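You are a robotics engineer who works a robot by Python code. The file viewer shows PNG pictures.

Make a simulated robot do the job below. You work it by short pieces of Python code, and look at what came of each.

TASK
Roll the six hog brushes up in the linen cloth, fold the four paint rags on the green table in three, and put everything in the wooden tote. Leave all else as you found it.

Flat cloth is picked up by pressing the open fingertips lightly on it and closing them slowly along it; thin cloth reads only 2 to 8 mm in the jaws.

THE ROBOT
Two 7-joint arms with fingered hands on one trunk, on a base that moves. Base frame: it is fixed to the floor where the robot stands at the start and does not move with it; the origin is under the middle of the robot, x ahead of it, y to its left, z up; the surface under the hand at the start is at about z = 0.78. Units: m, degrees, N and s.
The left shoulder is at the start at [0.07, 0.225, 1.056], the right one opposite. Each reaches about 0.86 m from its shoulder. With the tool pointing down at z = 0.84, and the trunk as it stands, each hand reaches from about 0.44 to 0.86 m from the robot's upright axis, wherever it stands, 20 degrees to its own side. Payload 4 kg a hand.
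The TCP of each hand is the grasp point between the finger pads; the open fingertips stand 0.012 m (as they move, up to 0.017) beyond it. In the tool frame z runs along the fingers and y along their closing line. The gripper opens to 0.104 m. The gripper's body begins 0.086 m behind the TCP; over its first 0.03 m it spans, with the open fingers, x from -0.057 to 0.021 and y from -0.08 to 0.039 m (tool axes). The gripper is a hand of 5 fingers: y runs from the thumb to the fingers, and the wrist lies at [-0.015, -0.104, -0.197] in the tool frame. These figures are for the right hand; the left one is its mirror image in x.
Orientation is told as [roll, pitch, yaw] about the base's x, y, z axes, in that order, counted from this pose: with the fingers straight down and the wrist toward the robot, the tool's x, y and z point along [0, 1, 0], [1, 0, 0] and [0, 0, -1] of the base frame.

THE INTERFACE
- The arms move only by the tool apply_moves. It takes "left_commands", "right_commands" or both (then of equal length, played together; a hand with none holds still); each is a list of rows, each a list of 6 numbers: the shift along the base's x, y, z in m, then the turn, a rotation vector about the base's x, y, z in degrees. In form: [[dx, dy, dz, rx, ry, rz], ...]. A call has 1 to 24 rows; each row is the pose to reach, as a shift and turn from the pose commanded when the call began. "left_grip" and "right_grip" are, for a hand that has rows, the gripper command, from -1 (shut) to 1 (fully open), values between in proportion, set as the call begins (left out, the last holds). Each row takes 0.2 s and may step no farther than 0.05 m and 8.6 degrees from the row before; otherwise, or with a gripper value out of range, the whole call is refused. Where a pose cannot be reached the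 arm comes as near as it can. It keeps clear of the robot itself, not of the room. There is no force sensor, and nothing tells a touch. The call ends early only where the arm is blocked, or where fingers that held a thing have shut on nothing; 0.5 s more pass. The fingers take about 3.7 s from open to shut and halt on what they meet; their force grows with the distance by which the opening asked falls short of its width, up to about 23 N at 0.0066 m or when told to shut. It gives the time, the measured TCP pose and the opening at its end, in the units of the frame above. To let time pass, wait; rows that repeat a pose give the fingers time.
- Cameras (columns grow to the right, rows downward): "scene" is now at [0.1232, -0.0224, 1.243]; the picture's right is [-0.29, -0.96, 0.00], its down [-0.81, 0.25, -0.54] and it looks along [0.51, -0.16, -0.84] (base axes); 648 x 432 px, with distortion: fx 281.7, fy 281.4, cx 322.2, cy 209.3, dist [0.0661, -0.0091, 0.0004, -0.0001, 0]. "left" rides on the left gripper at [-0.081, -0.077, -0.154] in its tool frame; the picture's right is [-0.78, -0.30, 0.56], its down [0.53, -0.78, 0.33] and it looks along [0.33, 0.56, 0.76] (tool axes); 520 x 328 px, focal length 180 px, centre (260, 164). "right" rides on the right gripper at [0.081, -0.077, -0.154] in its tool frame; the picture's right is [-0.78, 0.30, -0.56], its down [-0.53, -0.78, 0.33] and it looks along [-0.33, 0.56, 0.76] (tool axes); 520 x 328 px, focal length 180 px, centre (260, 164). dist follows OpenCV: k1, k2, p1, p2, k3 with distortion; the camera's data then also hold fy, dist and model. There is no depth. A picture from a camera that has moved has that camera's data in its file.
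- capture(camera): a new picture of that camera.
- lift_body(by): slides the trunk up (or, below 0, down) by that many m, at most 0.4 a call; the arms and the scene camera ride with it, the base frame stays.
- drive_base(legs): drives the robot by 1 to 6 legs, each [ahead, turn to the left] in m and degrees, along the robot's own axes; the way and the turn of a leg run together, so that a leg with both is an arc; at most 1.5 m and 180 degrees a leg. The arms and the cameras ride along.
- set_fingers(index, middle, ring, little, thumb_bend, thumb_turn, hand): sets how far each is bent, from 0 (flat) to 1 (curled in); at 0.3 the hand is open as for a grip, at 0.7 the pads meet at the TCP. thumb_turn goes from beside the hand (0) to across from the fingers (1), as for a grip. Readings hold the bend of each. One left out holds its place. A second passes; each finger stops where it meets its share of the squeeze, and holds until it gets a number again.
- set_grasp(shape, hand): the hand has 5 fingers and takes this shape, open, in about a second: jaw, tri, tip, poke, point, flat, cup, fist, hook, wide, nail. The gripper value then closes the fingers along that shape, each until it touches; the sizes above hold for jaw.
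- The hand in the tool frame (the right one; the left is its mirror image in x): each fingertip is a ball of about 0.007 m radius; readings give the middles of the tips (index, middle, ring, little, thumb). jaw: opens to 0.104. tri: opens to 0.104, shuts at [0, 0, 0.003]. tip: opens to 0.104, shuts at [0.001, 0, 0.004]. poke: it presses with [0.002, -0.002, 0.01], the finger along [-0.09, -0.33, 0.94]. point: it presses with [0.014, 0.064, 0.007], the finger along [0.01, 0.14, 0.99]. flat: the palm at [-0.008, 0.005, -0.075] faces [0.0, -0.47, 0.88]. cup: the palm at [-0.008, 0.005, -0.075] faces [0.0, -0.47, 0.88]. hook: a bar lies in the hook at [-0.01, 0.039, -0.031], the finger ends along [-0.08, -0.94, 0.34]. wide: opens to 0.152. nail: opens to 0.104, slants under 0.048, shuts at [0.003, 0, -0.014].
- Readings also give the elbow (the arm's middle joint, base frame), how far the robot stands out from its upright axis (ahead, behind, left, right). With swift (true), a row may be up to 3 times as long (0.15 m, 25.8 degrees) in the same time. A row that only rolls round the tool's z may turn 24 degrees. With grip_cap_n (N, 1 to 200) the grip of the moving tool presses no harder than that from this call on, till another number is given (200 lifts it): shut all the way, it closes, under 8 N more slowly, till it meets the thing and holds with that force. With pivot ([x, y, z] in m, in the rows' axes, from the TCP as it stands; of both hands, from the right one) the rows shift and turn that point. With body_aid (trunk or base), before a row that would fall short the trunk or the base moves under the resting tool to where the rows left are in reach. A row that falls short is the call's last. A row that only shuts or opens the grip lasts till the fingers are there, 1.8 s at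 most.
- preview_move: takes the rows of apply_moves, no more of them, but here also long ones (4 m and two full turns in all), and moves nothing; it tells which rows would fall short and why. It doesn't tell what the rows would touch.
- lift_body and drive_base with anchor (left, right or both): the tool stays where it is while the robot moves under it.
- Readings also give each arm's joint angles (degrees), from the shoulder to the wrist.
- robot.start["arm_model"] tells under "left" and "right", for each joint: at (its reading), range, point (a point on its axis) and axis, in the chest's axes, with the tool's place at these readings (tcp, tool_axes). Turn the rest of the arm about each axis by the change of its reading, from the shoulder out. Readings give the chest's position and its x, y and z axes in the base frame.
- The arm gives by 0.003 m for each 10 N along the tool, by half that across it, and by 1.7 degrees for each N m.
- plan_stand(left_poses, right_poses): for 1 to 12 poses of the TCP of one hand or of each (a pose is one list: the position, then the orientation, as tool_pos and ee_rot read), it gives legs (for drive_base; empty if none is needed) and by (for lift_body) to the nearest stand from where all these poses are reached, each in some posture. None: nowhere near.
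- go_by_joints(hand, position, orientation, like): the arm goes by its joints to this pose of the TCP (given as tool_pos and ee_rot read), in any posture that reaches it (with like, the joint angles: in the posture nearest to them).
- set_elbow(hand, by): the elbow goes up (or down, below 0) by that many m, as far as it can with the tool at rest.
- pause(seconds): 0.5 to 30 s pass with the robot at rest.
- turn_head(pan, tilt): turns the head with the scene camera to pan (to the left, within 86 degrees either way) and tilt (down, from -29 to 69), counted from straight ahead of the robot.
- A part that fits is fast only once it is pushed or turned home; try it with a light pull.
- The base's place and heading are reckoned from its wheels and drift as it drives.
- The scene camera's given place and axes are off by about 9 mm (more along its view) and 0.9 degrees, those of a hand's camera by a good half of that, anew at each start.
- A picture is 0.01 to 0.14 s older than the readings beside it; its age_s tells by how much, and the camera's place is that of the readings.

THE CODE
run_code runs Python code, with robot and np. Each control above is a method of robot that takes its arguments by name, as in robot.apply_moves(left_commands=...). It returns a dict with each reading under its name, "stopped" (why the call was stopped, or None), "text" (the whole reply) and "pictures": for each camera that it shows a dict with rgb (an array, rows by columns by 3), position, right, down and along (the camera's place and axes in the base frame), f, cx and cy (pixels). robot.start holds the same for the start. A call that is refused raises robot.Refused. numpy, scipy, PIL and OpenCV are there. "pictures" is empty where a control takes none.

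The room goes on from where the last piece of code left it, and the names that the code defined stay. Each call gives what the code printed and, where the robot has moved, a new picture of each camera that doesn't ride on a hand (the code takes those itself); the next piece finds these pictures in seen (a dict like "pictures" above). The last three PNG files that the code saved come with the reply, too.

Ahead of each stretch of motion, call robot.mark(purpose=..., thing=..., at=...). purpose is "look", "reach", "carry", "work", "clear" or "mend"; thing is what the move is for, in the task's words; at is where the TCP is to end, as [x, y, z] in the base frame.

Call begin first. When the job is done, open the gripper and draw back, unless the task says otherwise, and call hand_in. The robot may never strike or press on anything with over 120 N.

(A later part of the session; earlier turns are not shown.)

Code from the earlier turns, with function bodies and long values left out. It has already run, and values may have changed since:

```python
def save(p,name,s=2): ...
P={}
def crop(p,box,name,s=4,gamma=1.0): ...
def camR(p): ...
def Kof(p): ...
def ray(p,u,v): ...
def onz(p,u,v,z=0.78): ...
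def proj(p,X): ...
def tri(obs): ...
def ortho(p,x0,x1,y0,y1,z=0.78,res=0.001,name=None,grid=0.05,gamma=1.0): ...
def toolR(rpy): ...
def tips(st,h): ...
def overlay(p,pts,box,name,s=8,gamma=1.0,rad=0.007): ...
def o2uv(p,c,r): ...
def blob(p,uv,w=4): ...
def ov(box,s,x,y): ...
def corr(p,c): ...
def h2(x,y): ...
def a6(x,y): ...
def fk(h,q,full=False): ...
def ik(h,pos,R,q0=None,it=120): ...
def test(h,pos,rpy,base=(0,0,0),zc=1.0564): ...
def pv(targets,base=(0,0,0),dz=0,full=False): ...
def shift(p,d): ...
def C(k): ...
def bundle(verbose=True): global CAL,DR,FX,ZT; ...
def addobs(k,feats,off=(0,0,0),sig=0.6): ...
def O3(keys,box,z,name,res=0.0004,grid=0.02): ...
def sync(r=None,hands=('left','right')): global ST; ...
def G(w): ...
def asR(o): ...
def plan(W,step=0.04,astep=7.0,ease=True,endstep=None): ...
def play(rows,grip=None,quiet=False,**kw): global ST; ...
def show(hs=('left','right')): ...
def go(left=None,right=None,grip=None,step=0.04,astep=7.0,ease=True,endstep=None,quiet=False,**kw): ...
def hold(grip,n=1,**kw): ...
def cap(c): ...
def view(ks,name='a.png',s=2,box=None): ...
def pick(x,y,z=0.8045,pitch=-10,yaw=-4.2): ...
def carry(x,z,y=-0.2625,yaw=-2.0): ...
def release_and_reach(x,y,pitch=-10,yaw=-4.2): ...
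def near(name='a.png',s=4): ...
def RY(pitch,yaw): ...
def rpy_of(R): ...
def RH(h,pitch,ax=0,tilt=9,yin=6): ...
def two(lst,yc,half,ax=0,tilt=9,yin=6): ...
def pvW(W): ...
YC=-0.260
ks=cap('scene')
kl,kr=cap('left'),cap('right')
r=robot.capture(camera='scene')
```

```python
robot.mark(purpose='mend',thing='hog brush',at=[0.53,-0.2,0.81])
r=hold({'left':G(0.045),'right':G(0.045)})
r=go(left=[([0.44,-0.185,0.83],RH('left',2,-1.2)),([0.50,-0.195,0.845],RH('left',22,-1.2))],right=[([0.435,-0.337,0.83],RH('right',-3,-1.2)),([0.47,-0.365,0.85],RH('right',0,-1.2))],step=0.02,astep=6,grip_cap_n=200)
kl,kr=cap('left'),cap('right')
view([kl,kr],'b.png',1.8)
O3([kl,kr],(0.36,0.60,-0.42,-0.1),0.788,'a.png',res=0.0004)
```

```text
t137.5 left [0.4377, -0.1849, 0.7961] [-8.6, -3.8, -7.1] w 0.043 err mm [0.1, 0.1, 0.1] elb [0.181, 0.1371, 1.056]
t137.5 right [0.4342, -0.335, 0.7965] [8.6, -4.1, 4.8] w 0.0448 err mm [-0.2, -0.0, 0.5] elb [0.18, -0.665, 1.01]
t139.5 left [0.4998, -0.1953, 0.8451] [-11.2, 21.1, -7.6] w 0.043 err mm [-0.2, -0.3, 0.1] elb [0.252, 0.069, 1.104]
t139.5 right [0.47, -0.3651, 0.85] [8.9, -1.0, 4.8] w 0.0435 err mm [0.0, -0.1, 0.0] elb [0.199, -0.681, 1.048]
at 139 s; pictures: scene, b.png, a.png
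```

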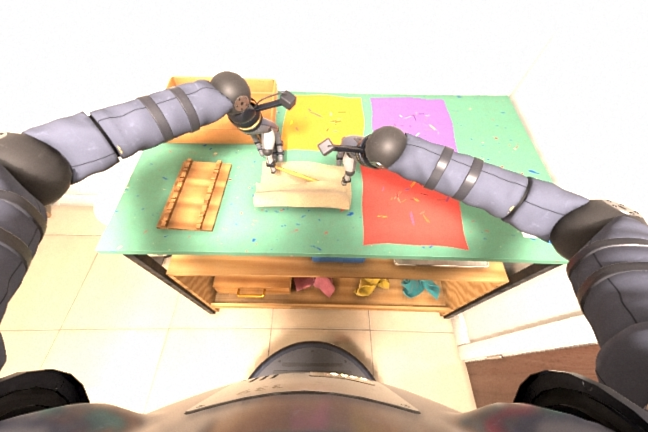

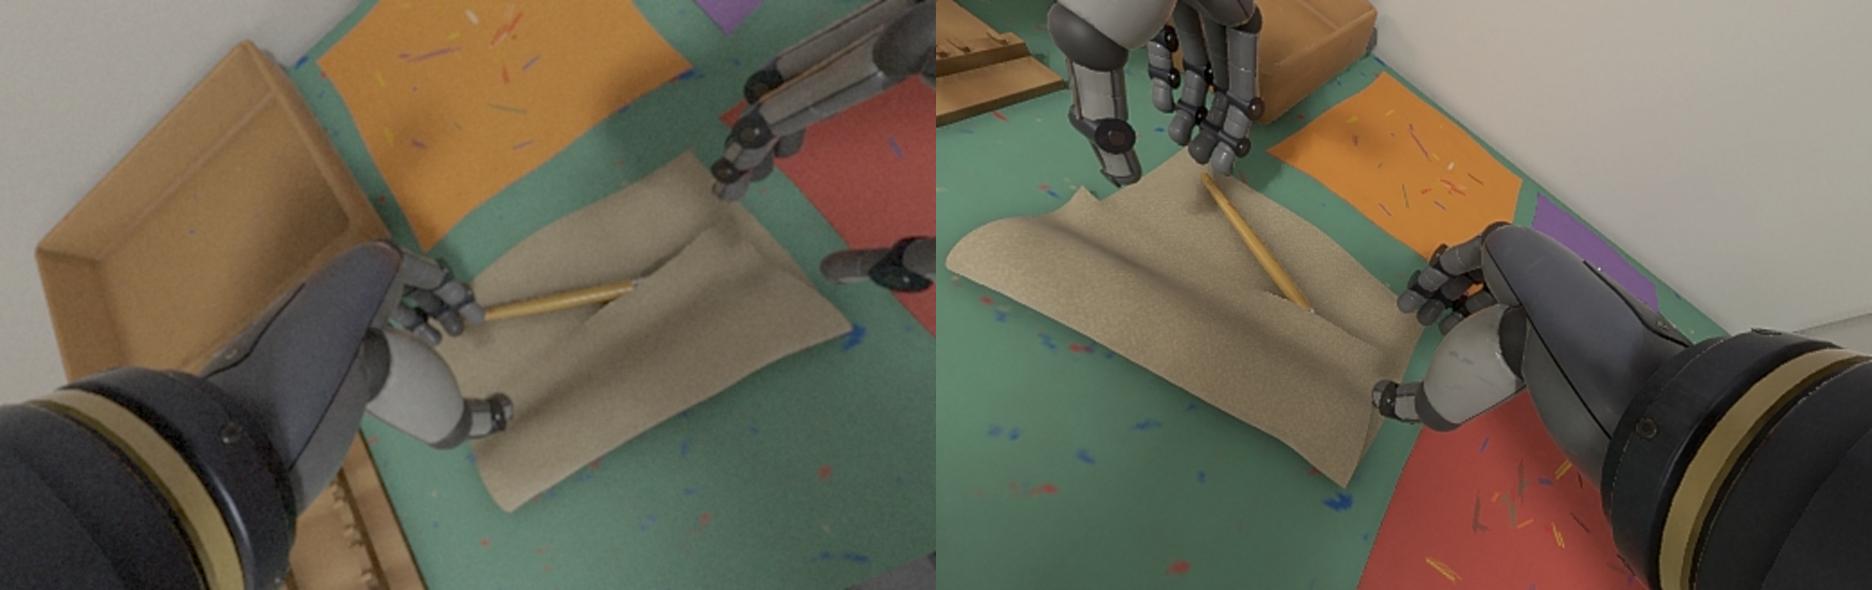

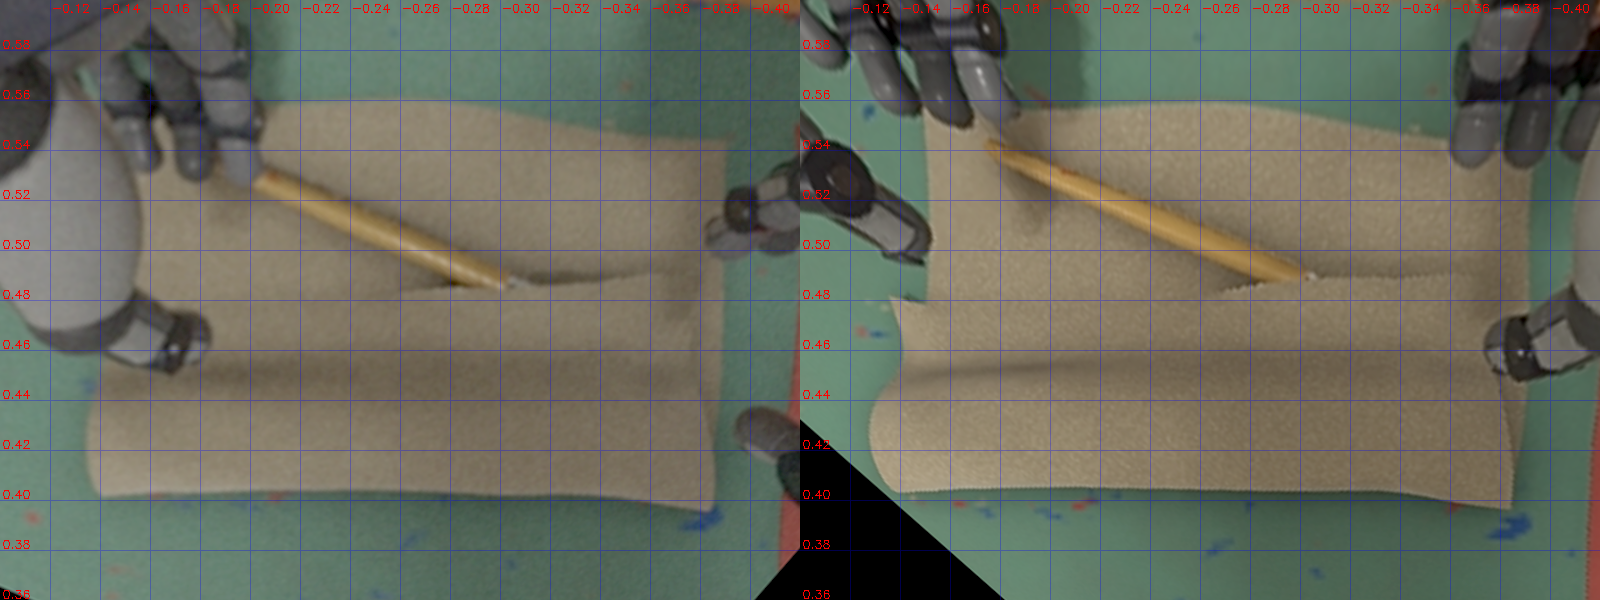

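```python
Rl=toolR([0,30,0])
r=go(left=[([0.528,-0.196,0.828],Rl),([0.529,-0.196,0.8108],Rl)],grip={'left':G(0.05)},step=0.015,endstep=0.004)
print(tips(r,'left').round(4))
r=go(left=[([0.475,-0.192,0.8108],Rl)],step=0.008)
kl,kr=cap('left'),cap('right')
view([kl,kr],'b.png',1.8)
O3([kl,kr],(0.36,0.60,-0.42,-0.1),0.788,'a.png',res=0.0004)
```

```text
t141.1 left [0.5286, -0.196, 0.811] [0.1, 30.2, -0.1] w 0.0483 err mm [-0.4, 0.0, 0.2] elb [0.278, -0.024, 1.103]
[[ 0.5532 -0.2015  0.7911]
 [ 0.5542 -0.1849  0.7915]
 [ 0.5576 -0.1679  0.795 ]
 [ 0.5639 -0.1534  0.8041]
 [ 0.4986 -0.1959  0.8251]]
t143.5 left [0.475, -0.1922, 0.8107] [0.2, 30.2, -0.1] w 0.0483 err mm [0.0, -0.2, -0.1] elb [0.265, 0.032, 1.101]
at 144 s; pictures: scene, b.png, a.png
```

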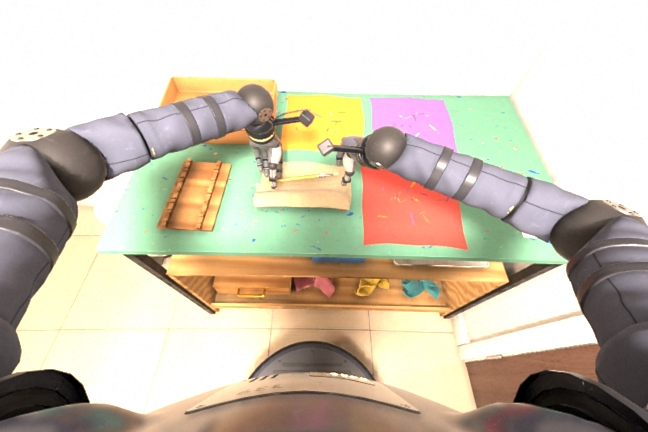

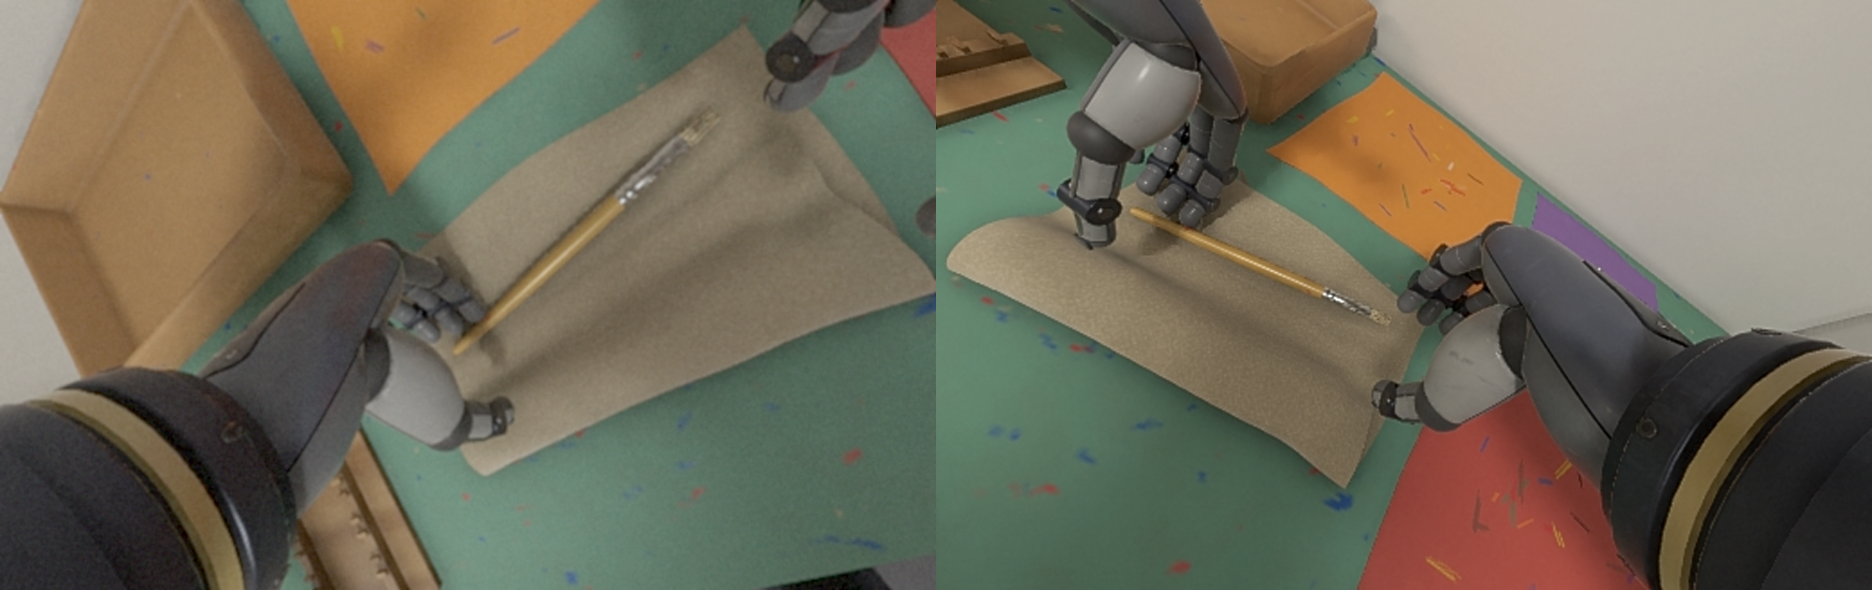

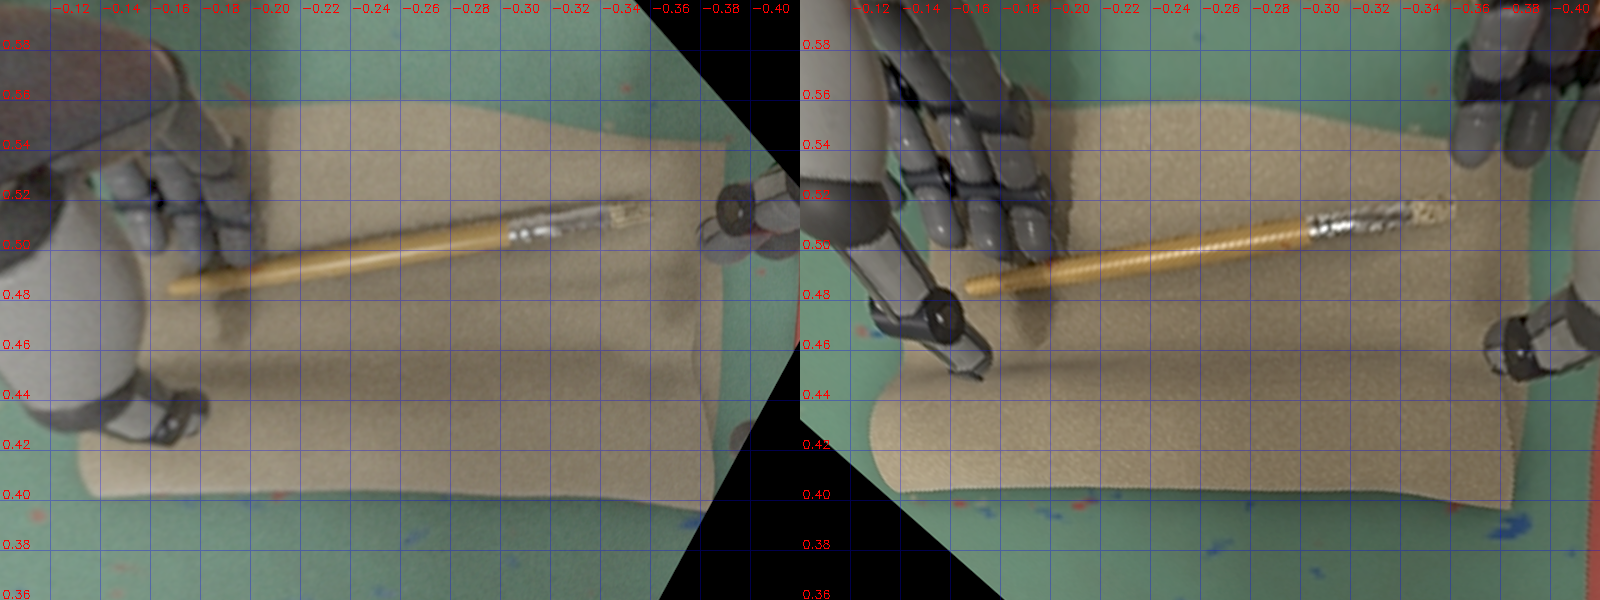

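```python
robot.mark(purpose='mend',thing='linen cloth',at=[0.485,-0.188,0.803])
W=two([(0.487,0.835,12),(0.487,0.825,8),(0.487,0.808,8)],YC,0.072,-1.2)
W['left'][0]=([0.487,-0.189,0.828],RH('left',20,-1.2,5,4))
r=go(**W,grip={'left':G(0.083),'right':G(0.083)},step=0.008,astep=3,endstep=0.004)
print(tips(r,'left').round(4),tips(r,'right').round(4))
kl,kr=cap('left'),cap('right')
view([kl,kr],'b.png',1.8)
O3([kl,kr],(0.36,0.60,-0.42,-0.1),0.806,'a.png',res=0.0004)
```

```text
t146.7 left [0.489, -0.1875, 0.808] [-9.8, 7.1, -7.3] w 0.083 err mm [0.5, 0.5, 0.0] elb [0.224, 0.104, 1.083]
t146.7 right [0.486, -0.3322, 0.8082] [9.6, 6.9, 4.8] w 0.084 err mm [0.5, -0.2, 0.2] elb [0.221, -0.632, 1.04]
[[ 0.5353 -0.1999  0.7995]
 [ 0.5375 -0.1836  0.7956]
 [ 0.5404 -0.1664  0.7967]
 [ 0.5425 -0.1497  0.8098]
 [ 0.4402 -0.1819  0.8112]] [[ 0.5335 -0.3211  0.7996]
 [ 0.5339 -0.3386  0.7967]
 [ 0.5365 -0.3557  0.797 ]
 [ 0.5398 -0.3733  0.809 ]
 [ 0.4365 -0.3366  0.811 ]]
at 147 s; pictures: scene, b.png, a.png
```

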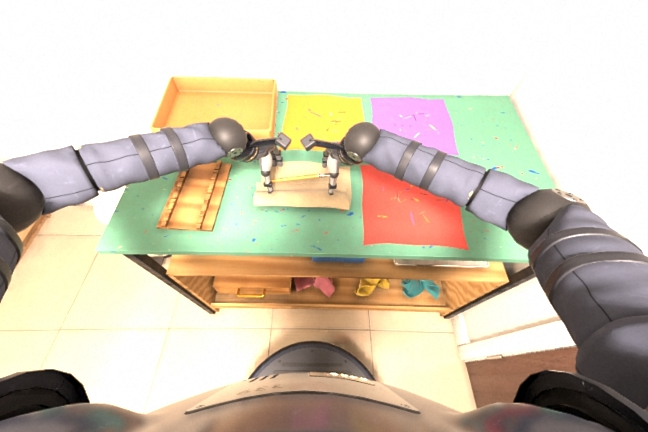

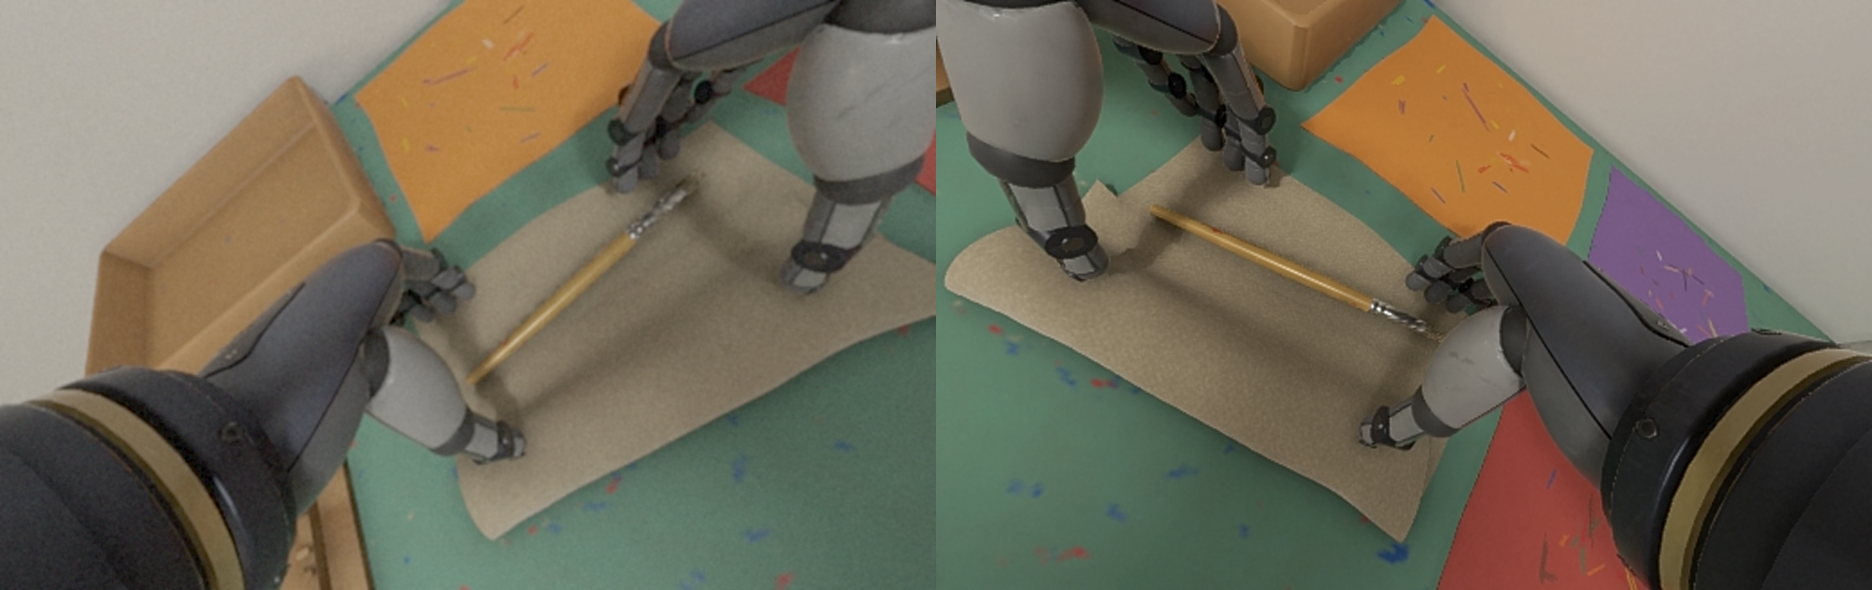

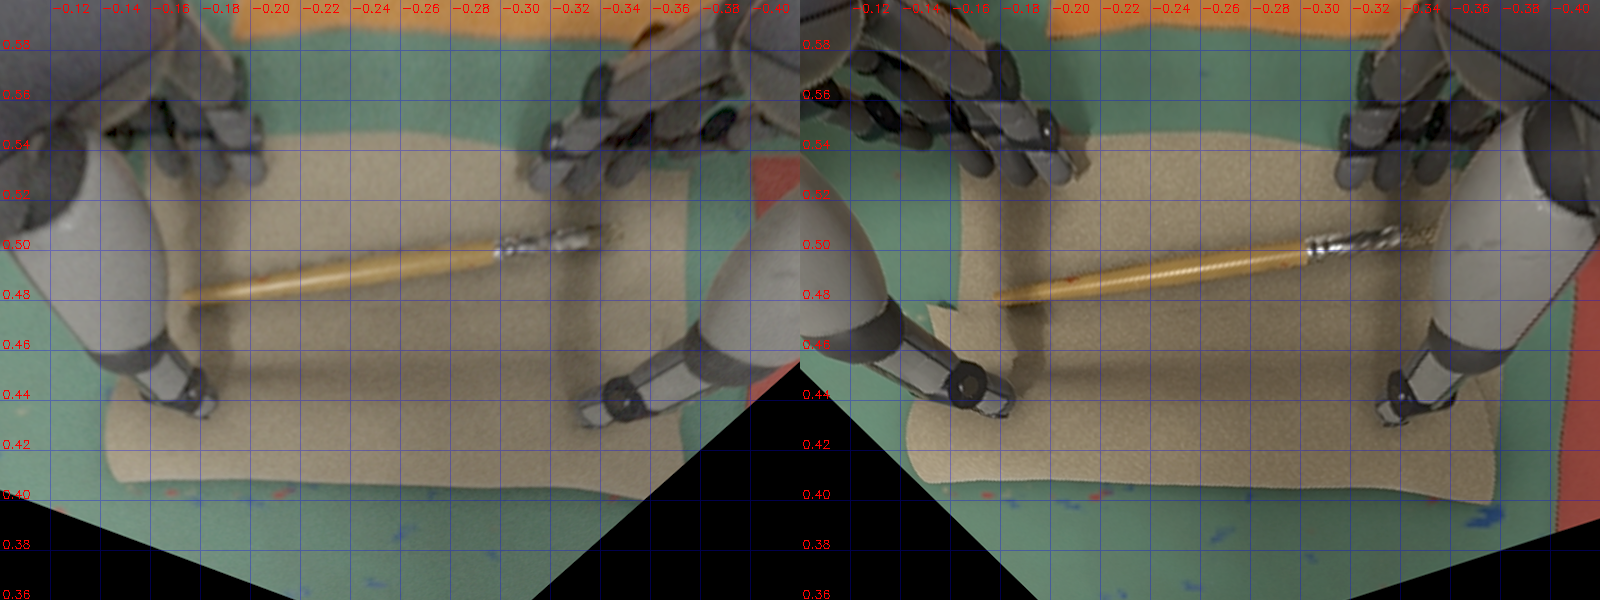

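```python
W=two([(0.481,0.8032,7.5),(0.460,0.8028,7.0)],YC,0.072,-1.2)
r=go(**W,step=0.006,astep=3)
print(tips(r,'left').round(4)[[1,4]],tips(r,'right').round(4)[[1,4]])
kl,kr=cap('left'),cap('right')
view([kl,kr],'b.png',1.8)
O3([kl,kr],(0.36,0.60,-0.42,-0.1),0.788,'a.png',res=0.0004)
```

```text
t148.3 left [0.4615, -0.1879, 0.803] [-9.8, 6.1, -7.2] w 0.083 err mm [-0.0, 0.1, 0.2] elb [0.212, 0.118, 1.08]
t148.3 right [0.4582, -0.3317, 0.803] [9.6, 5.9, 4.8] w 0.0838 err mm [-0.3, 0.3, 0.2] elb [0.209, -0.645, 1.031]
[[ 0.5102 -0.1839  0.7914]
 [ 0.4127 -0.1823  0.8053]] [[ 0.5066 -0.338   0.7926]
 [ 0.4081 -0.3356  0.8048]]
at 149 s; pictures: scene, b.png, a.png
```

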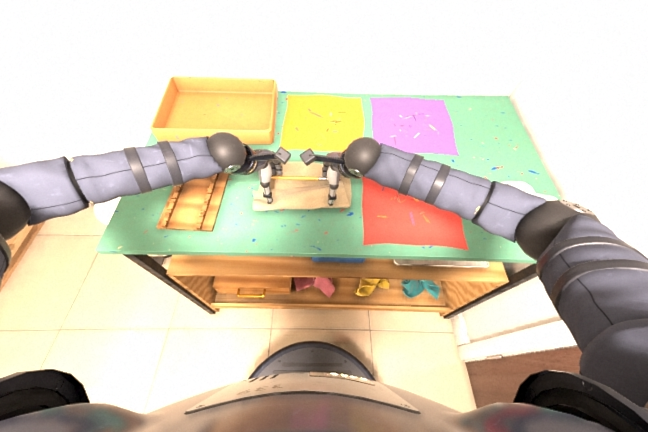

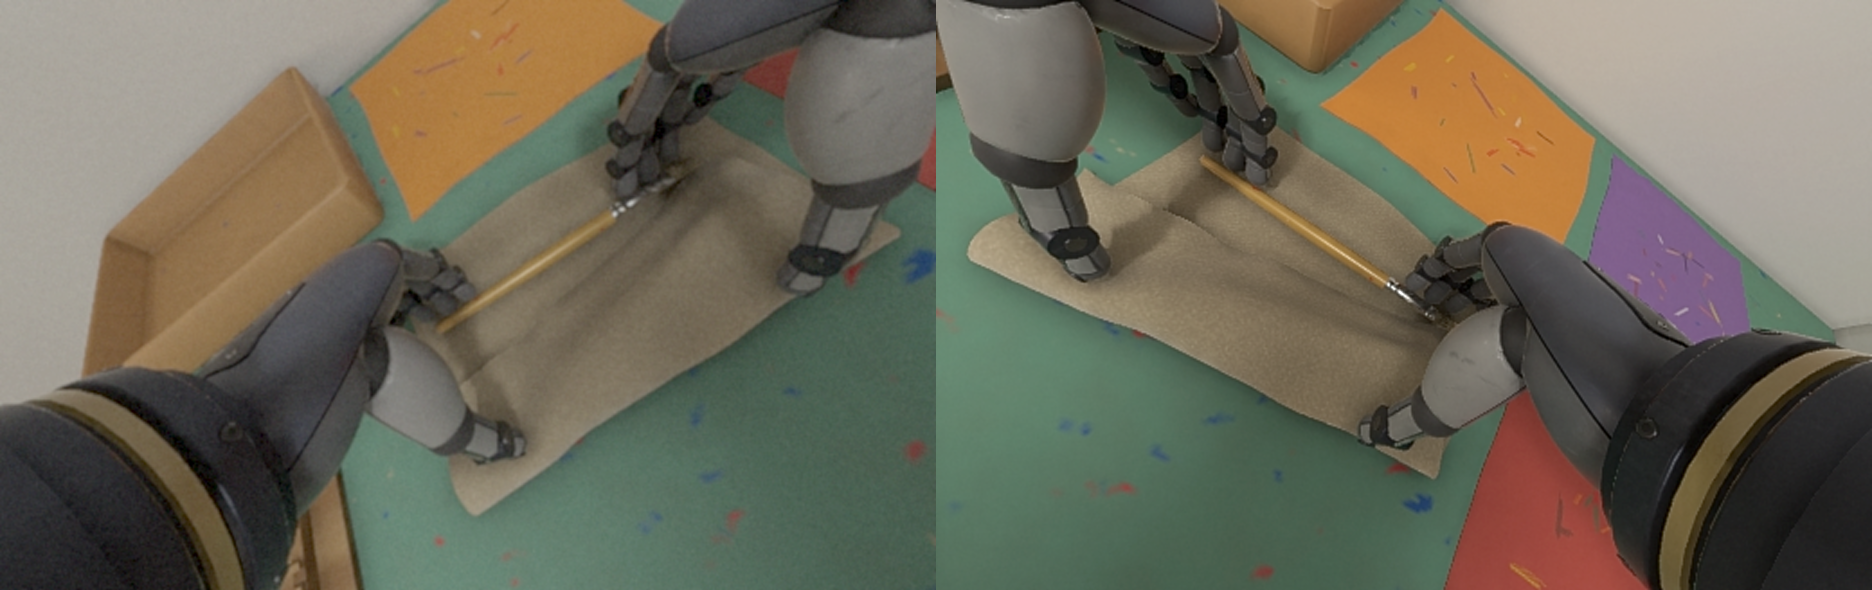

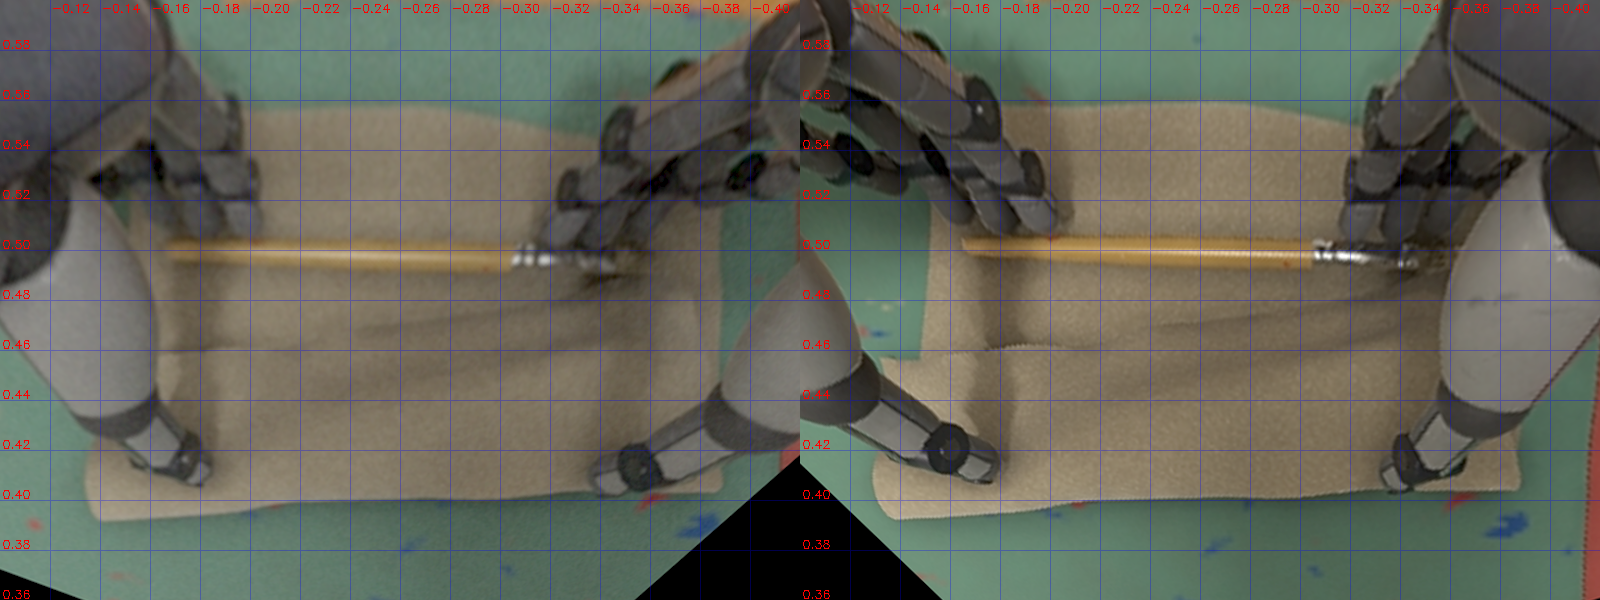

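```python
go(left=[([0.468,-0.188,0.815],RH('left',12,-1.2))],right=[([0.468,-0.33,0.815],RH('right',12,-1.2))],step=0.01,quiet=True)
r=go(left=[([0.475,-0.19,0.813],RH('left',10,-1.2)),([0.474,-0.19,0.7995],RH('left',4,-1.2))],right=[([0.481,-0.325,0.813],RH('right',10,-1.2)),([0.480,-0.325,0.7995],RH('right',5,-1.2))],grip={'left':G(0.06),'right':G(0.043)},step=0.004,astep=2)
print(tips(r,'left').round(4)[[1,4]],tips(r,'right').round(4)[[1,4]])
kl,kr=cap('left'),cap('right')
view([kl,kr],'b.png',1.8)
O3([kl,kr],(0.36,0.60,-0.42,-0.1),0.788,'a.png',res=0.0004)
```

```text
t151.9 left [0.4743, -0.1903, 0.7991] [-9.5, 3.1, -7.2] w 0.0595 err mm [0.3, -0.3, -0.4] elb [0.212, 0.113, 1.074]
t151.9 right [0.4795, -0.3248, 0.7997] [9.3, 4.3, 4.9] w 0.0422 err mm [-0.5, 0.2, 0.2] elb [0.215, -0.631, 1.03]
[[ 0.5115 -0.1846  0.7914]
 [ 0.4365 -0.1859  0.7982]] [[ 0.5087 -0.3325  0.7924]
 [ 0.4503 -0.327   0.7991]]
at 152 s; pictures: scene, b.png, a.png
```

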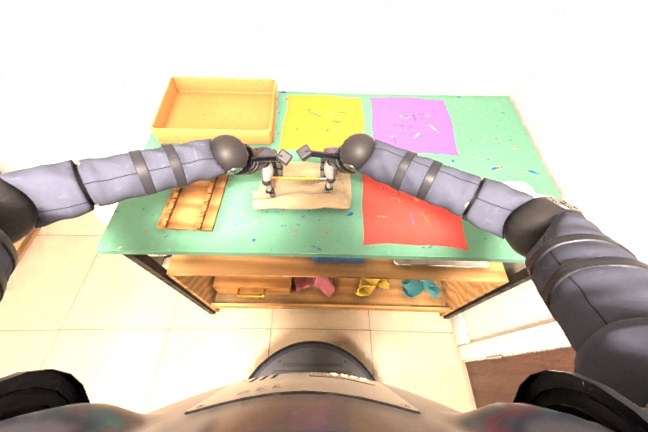

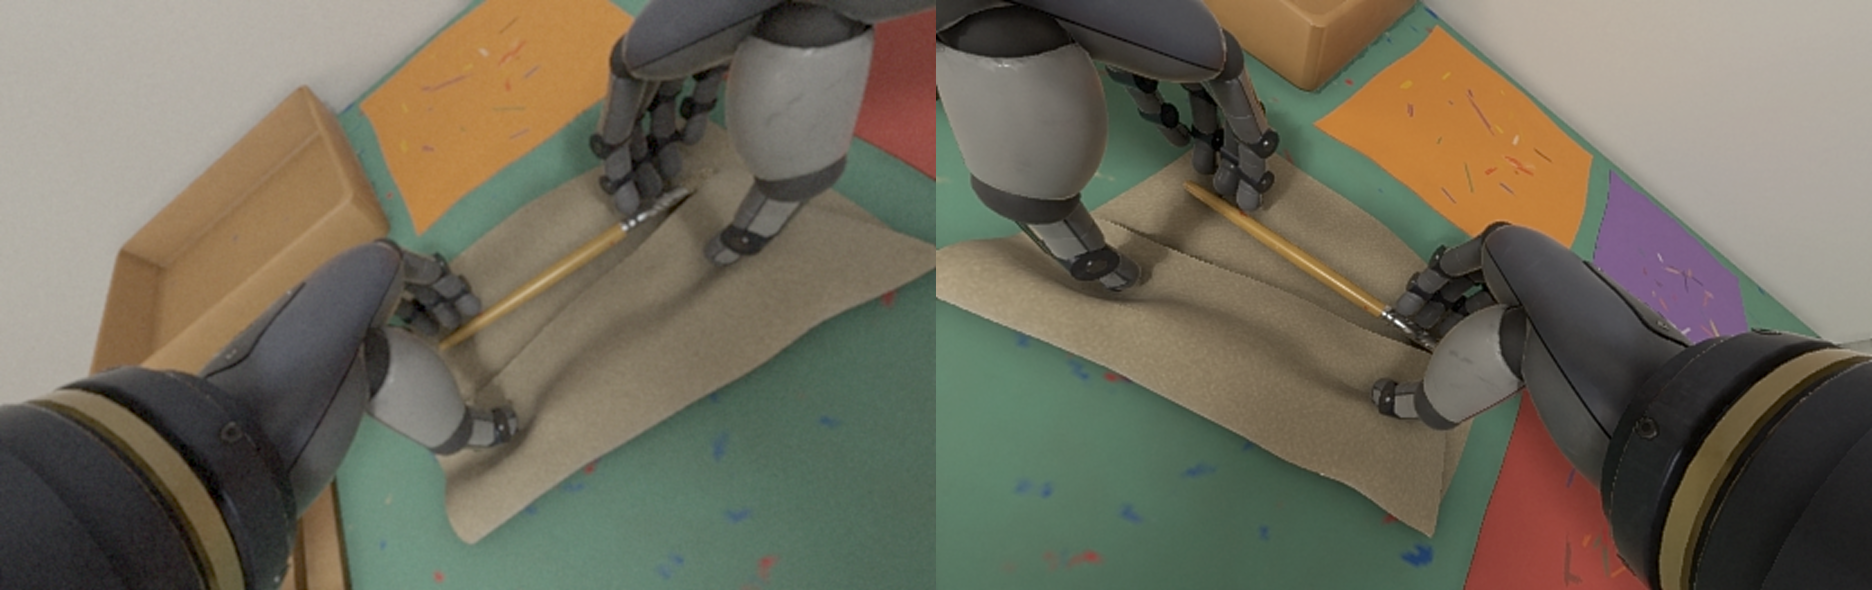

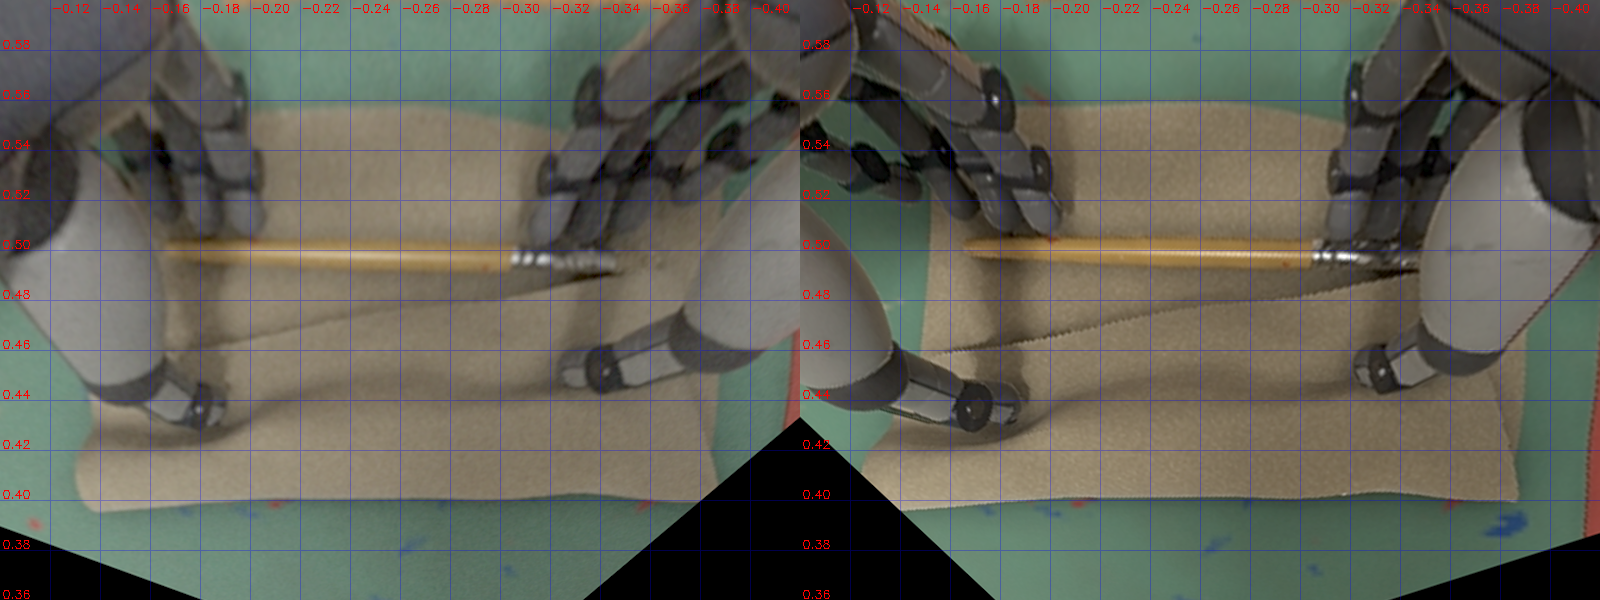

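```python
r=go(left=[([0.450,-0.19,0.7995],RH('left',4,-1.2))],right=[([0.452,-0.325,0.799],RH('right',5,-1.2))],step=0.005,astep=2)
print(tips(r,'left').round(4)[[1,4]],tips(r,'right').round(4)[[1,4]])
kl,kr=cap('left'),cap('right')
view([kl,kr],'b.png',1.8)
O3([kl,kr],(0.36,0.60,-0.42,-0.1),0.788,'a.png',res=0.0004)
```

```text
t156.7 left [0.4503, -0.1896, 0.7995] [-9.5, 3.2, -7.2] w 0.0621 err mm [0.3, 0.4, 0.0] elb [0.204, 0.124, 1.075]
t156.7 right [0.4518, -0.325, 0.799] [9.3, 4.4, 4.9] w 0.0451 err mm [-0.2, 0.0, 0.0] elb [0.206, -0.644, 1.027]
[[ 0.4875 -0.1839  0.7917]
 [ 0.41   -0.1865  0.7992]] [[ 0.481  -0.3327  0.7917]
 [ 0.4198 -0.3271  0.7986]]
at 157 s; pictures: scene, b.png, a.png
```

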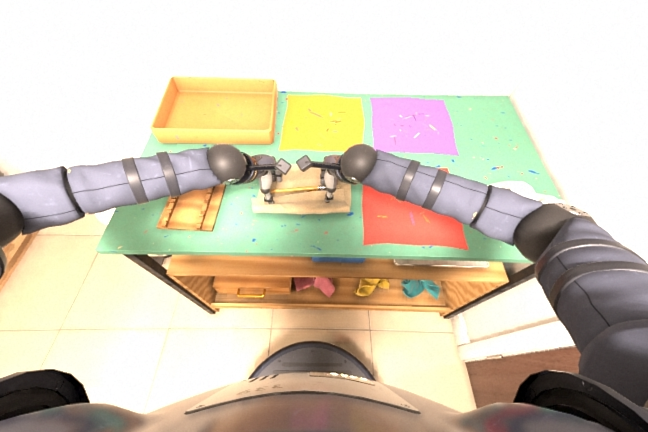

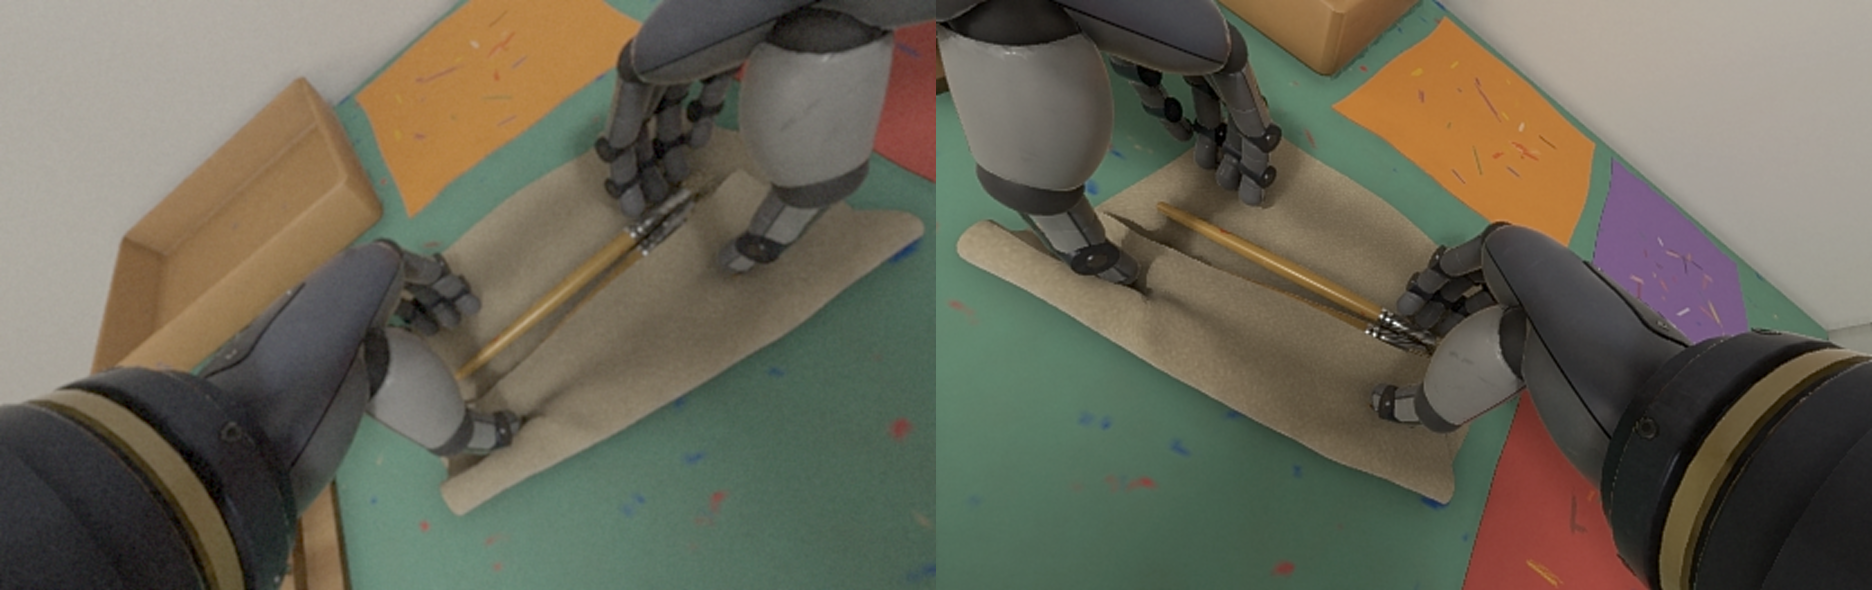

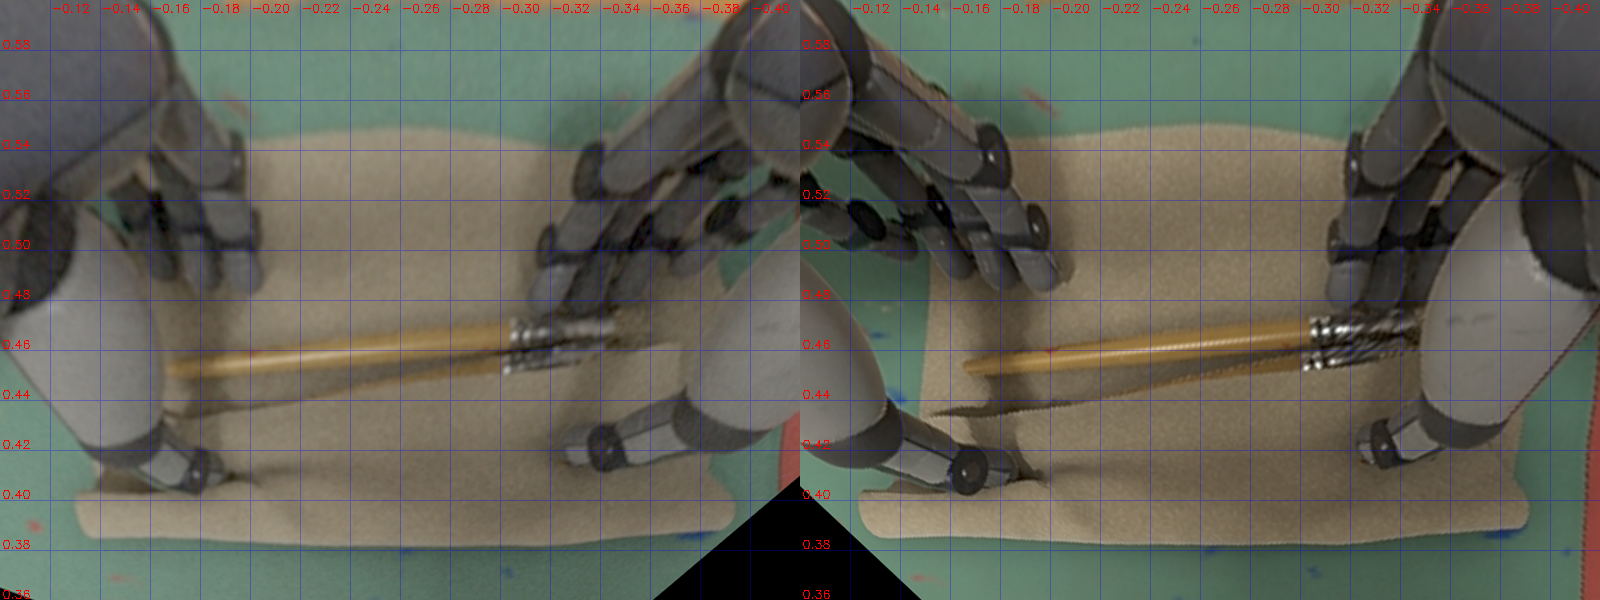

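```python
YC2=-0.268
def RG(h,p): return RH(h,p,-0.5,14,8)
r=go(left=[([0.447,-0.195,0.815],RH('left',12,-1.2,11,7)),([0.428,-0.211,0.818],RG('left',12)),([0.425,-0.213,0.812],RG('left',8))],
     right=[([0.449,-0.325,0.815],RH('right',12,-1.2,11,7)),([0.429,-0.323,0.818],RG('right',12)),([0.426,-0.323,0.812],RG('right',8))],grip={'left':G(0.1),'right':G(0.1)},step=0.005,astep=2)
print(tips(r,'left').round(4)[[0,1,4]],tips(r,'right').round(4)[[0,1,4]])
kl,kr=cap('left'),cap('right')
view([kl,kr],'b.png',1.8)
O3([kl,kr],(0.34,0.58,-0.42,-0.1),0.79,'a.png',res=0.0004)
```

```text
t161.6 left [0.4248, -0.2133, 0.8116] [-15.1, 6.1, -8.5] w 0.0963 err mm [-0.2, -0.3, -0.4] elb [0.2, 0.128, 1.072]
t161.6 right [0.4265, -0.3231, 0.8119] [14.9, 5.9, 7.3] w 0.0973 err mm [0.5, -0.1, -0.1] elb [0.192, -0.665, 1.025]
[[ 0.4795 -0.2281  0.8039]
 [ 0.4815 -0.2112  0.7984]
 [ 0.3676 -0.2053  0.8156]] [[ 0.4815 -0.3099  0.8051]
 [ 0.4832 -0.3259  0.7995]
 [ 0.3688 -0.3295  0.8154]]
at 162 s; pictures: scene, b.png, a.png
```

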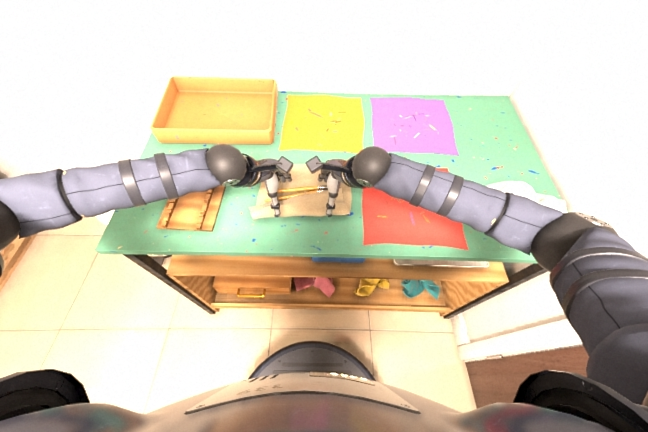

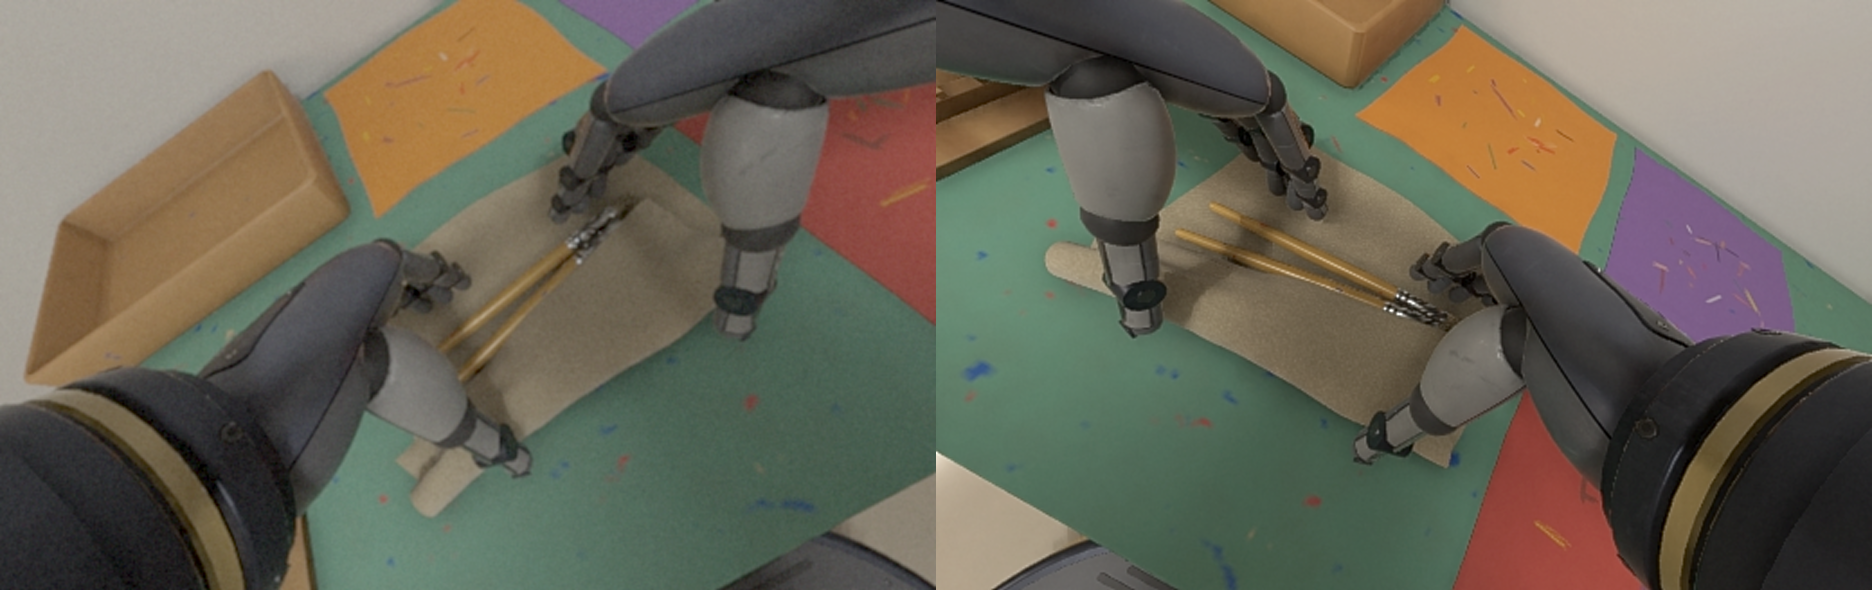

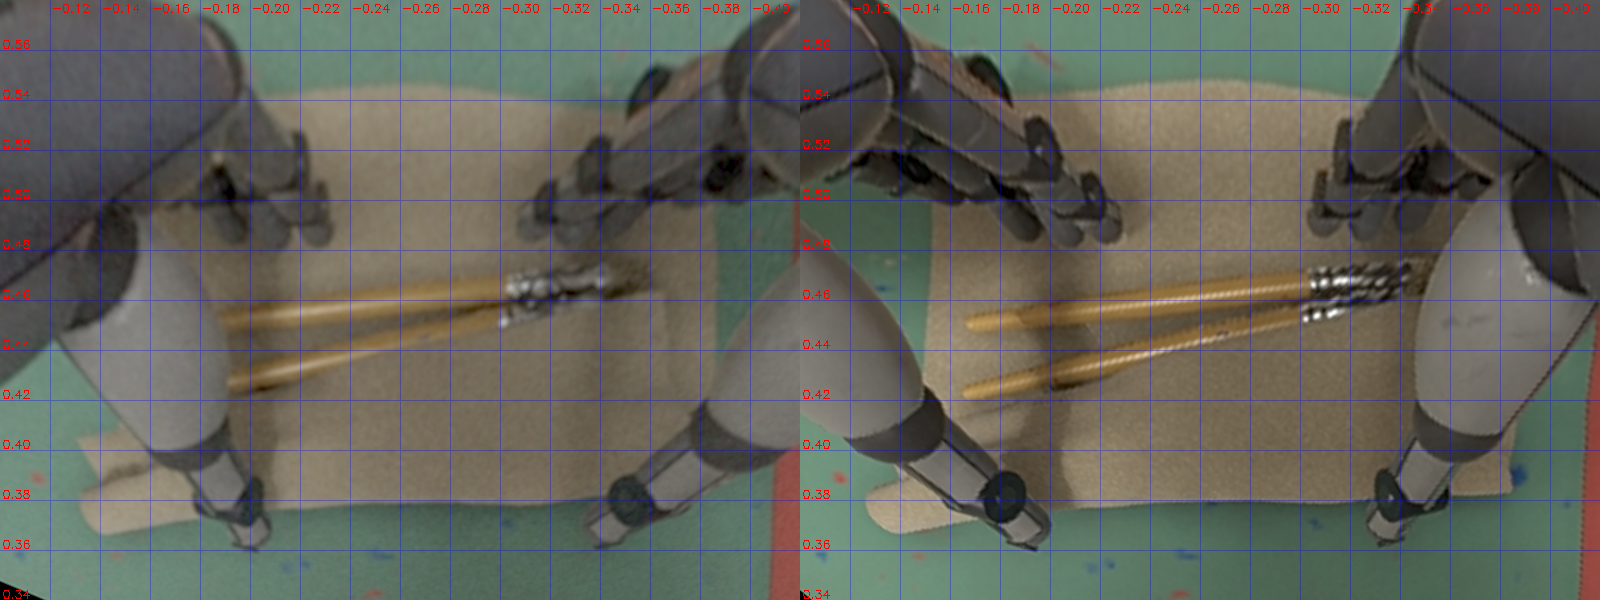

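```python
r=go(left=[([0.420,-0.213,0.806],RG('left',4)),([0.419,-0.213,0.7972],RG('left',0))],right=[([0.426,-0.323,0.806],RG('right',4)),([0.425,-0.323,0.7972],RG('right',0))],step=0.005,astep=2,quiet=True)
print(tips(r,'left').round(4)[[0,1,2,4]],tips(r,'right').round(4)[[0,1,2,4]])
n=8
rl=np.array([[-0.002*(i+1)/n,0,0,0,0,0] for i in range(n)]); rr=np.array([[-0.009*(i+1)/n,0,0,0,0,0] for i in range(n)])
r=play({'left':rl,'right':rr},grip={'left':G(0.058),'right':G(0.058)})
print(tips(r,'left').round(4)[[0,1,4]],tips(r,'right').round(4)[[0,1,4]])
kl,kr=cap('left'),cap('right')
view([kl,kr],'b.png',1.8)
O3([kl,kr],(0.34,0.58,-0.42,-0.1),0.79,'a.png',res=0.0004)
```

```text
[[ 0.4744 -0.2276  0.7974]
 [ 0.477  -0.2106  0.7922]
 [ 0.4787 -0.1941  0.792 ]
 [ 0.3618 -0.2051  0.793 ]] [[ 0.4798 -0.309   0.7982]
 [ 0.4824 -0.325   0.7929]
 [ 0.4861 -0.3414  0.7922]
 [ 0.3669 -0.329   0.7926]]
t165.3 left [0.417, -0.2128, 0.7972] [-14.0, -2.0, -8.3] w 0.0586 err mm [0.0, 0.2, 0.0] elb [0.182, 0.135, 1.055]
t165.3 right [0.4163, -0.3226, 0.7986] [13.8, -2.2, 7.4] w 0.039 err mm [0.3, 0.4, 1.4] elb [0.173, -0.674, 1.009]
[[ 0.4516 -0.2247  0.7962]
 [ 0.4541 -0.2082  0.7926]
 [ 0.3791 -0.2078  0.7931]] [[ 0.4414 -0.3121  0.7977]
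 [ 0.4454 -0.3287  0.7939]
 [ 0.3915 -0.3255  0.7946]]
at 165 s; pictures: scene, b.png, a.png
```

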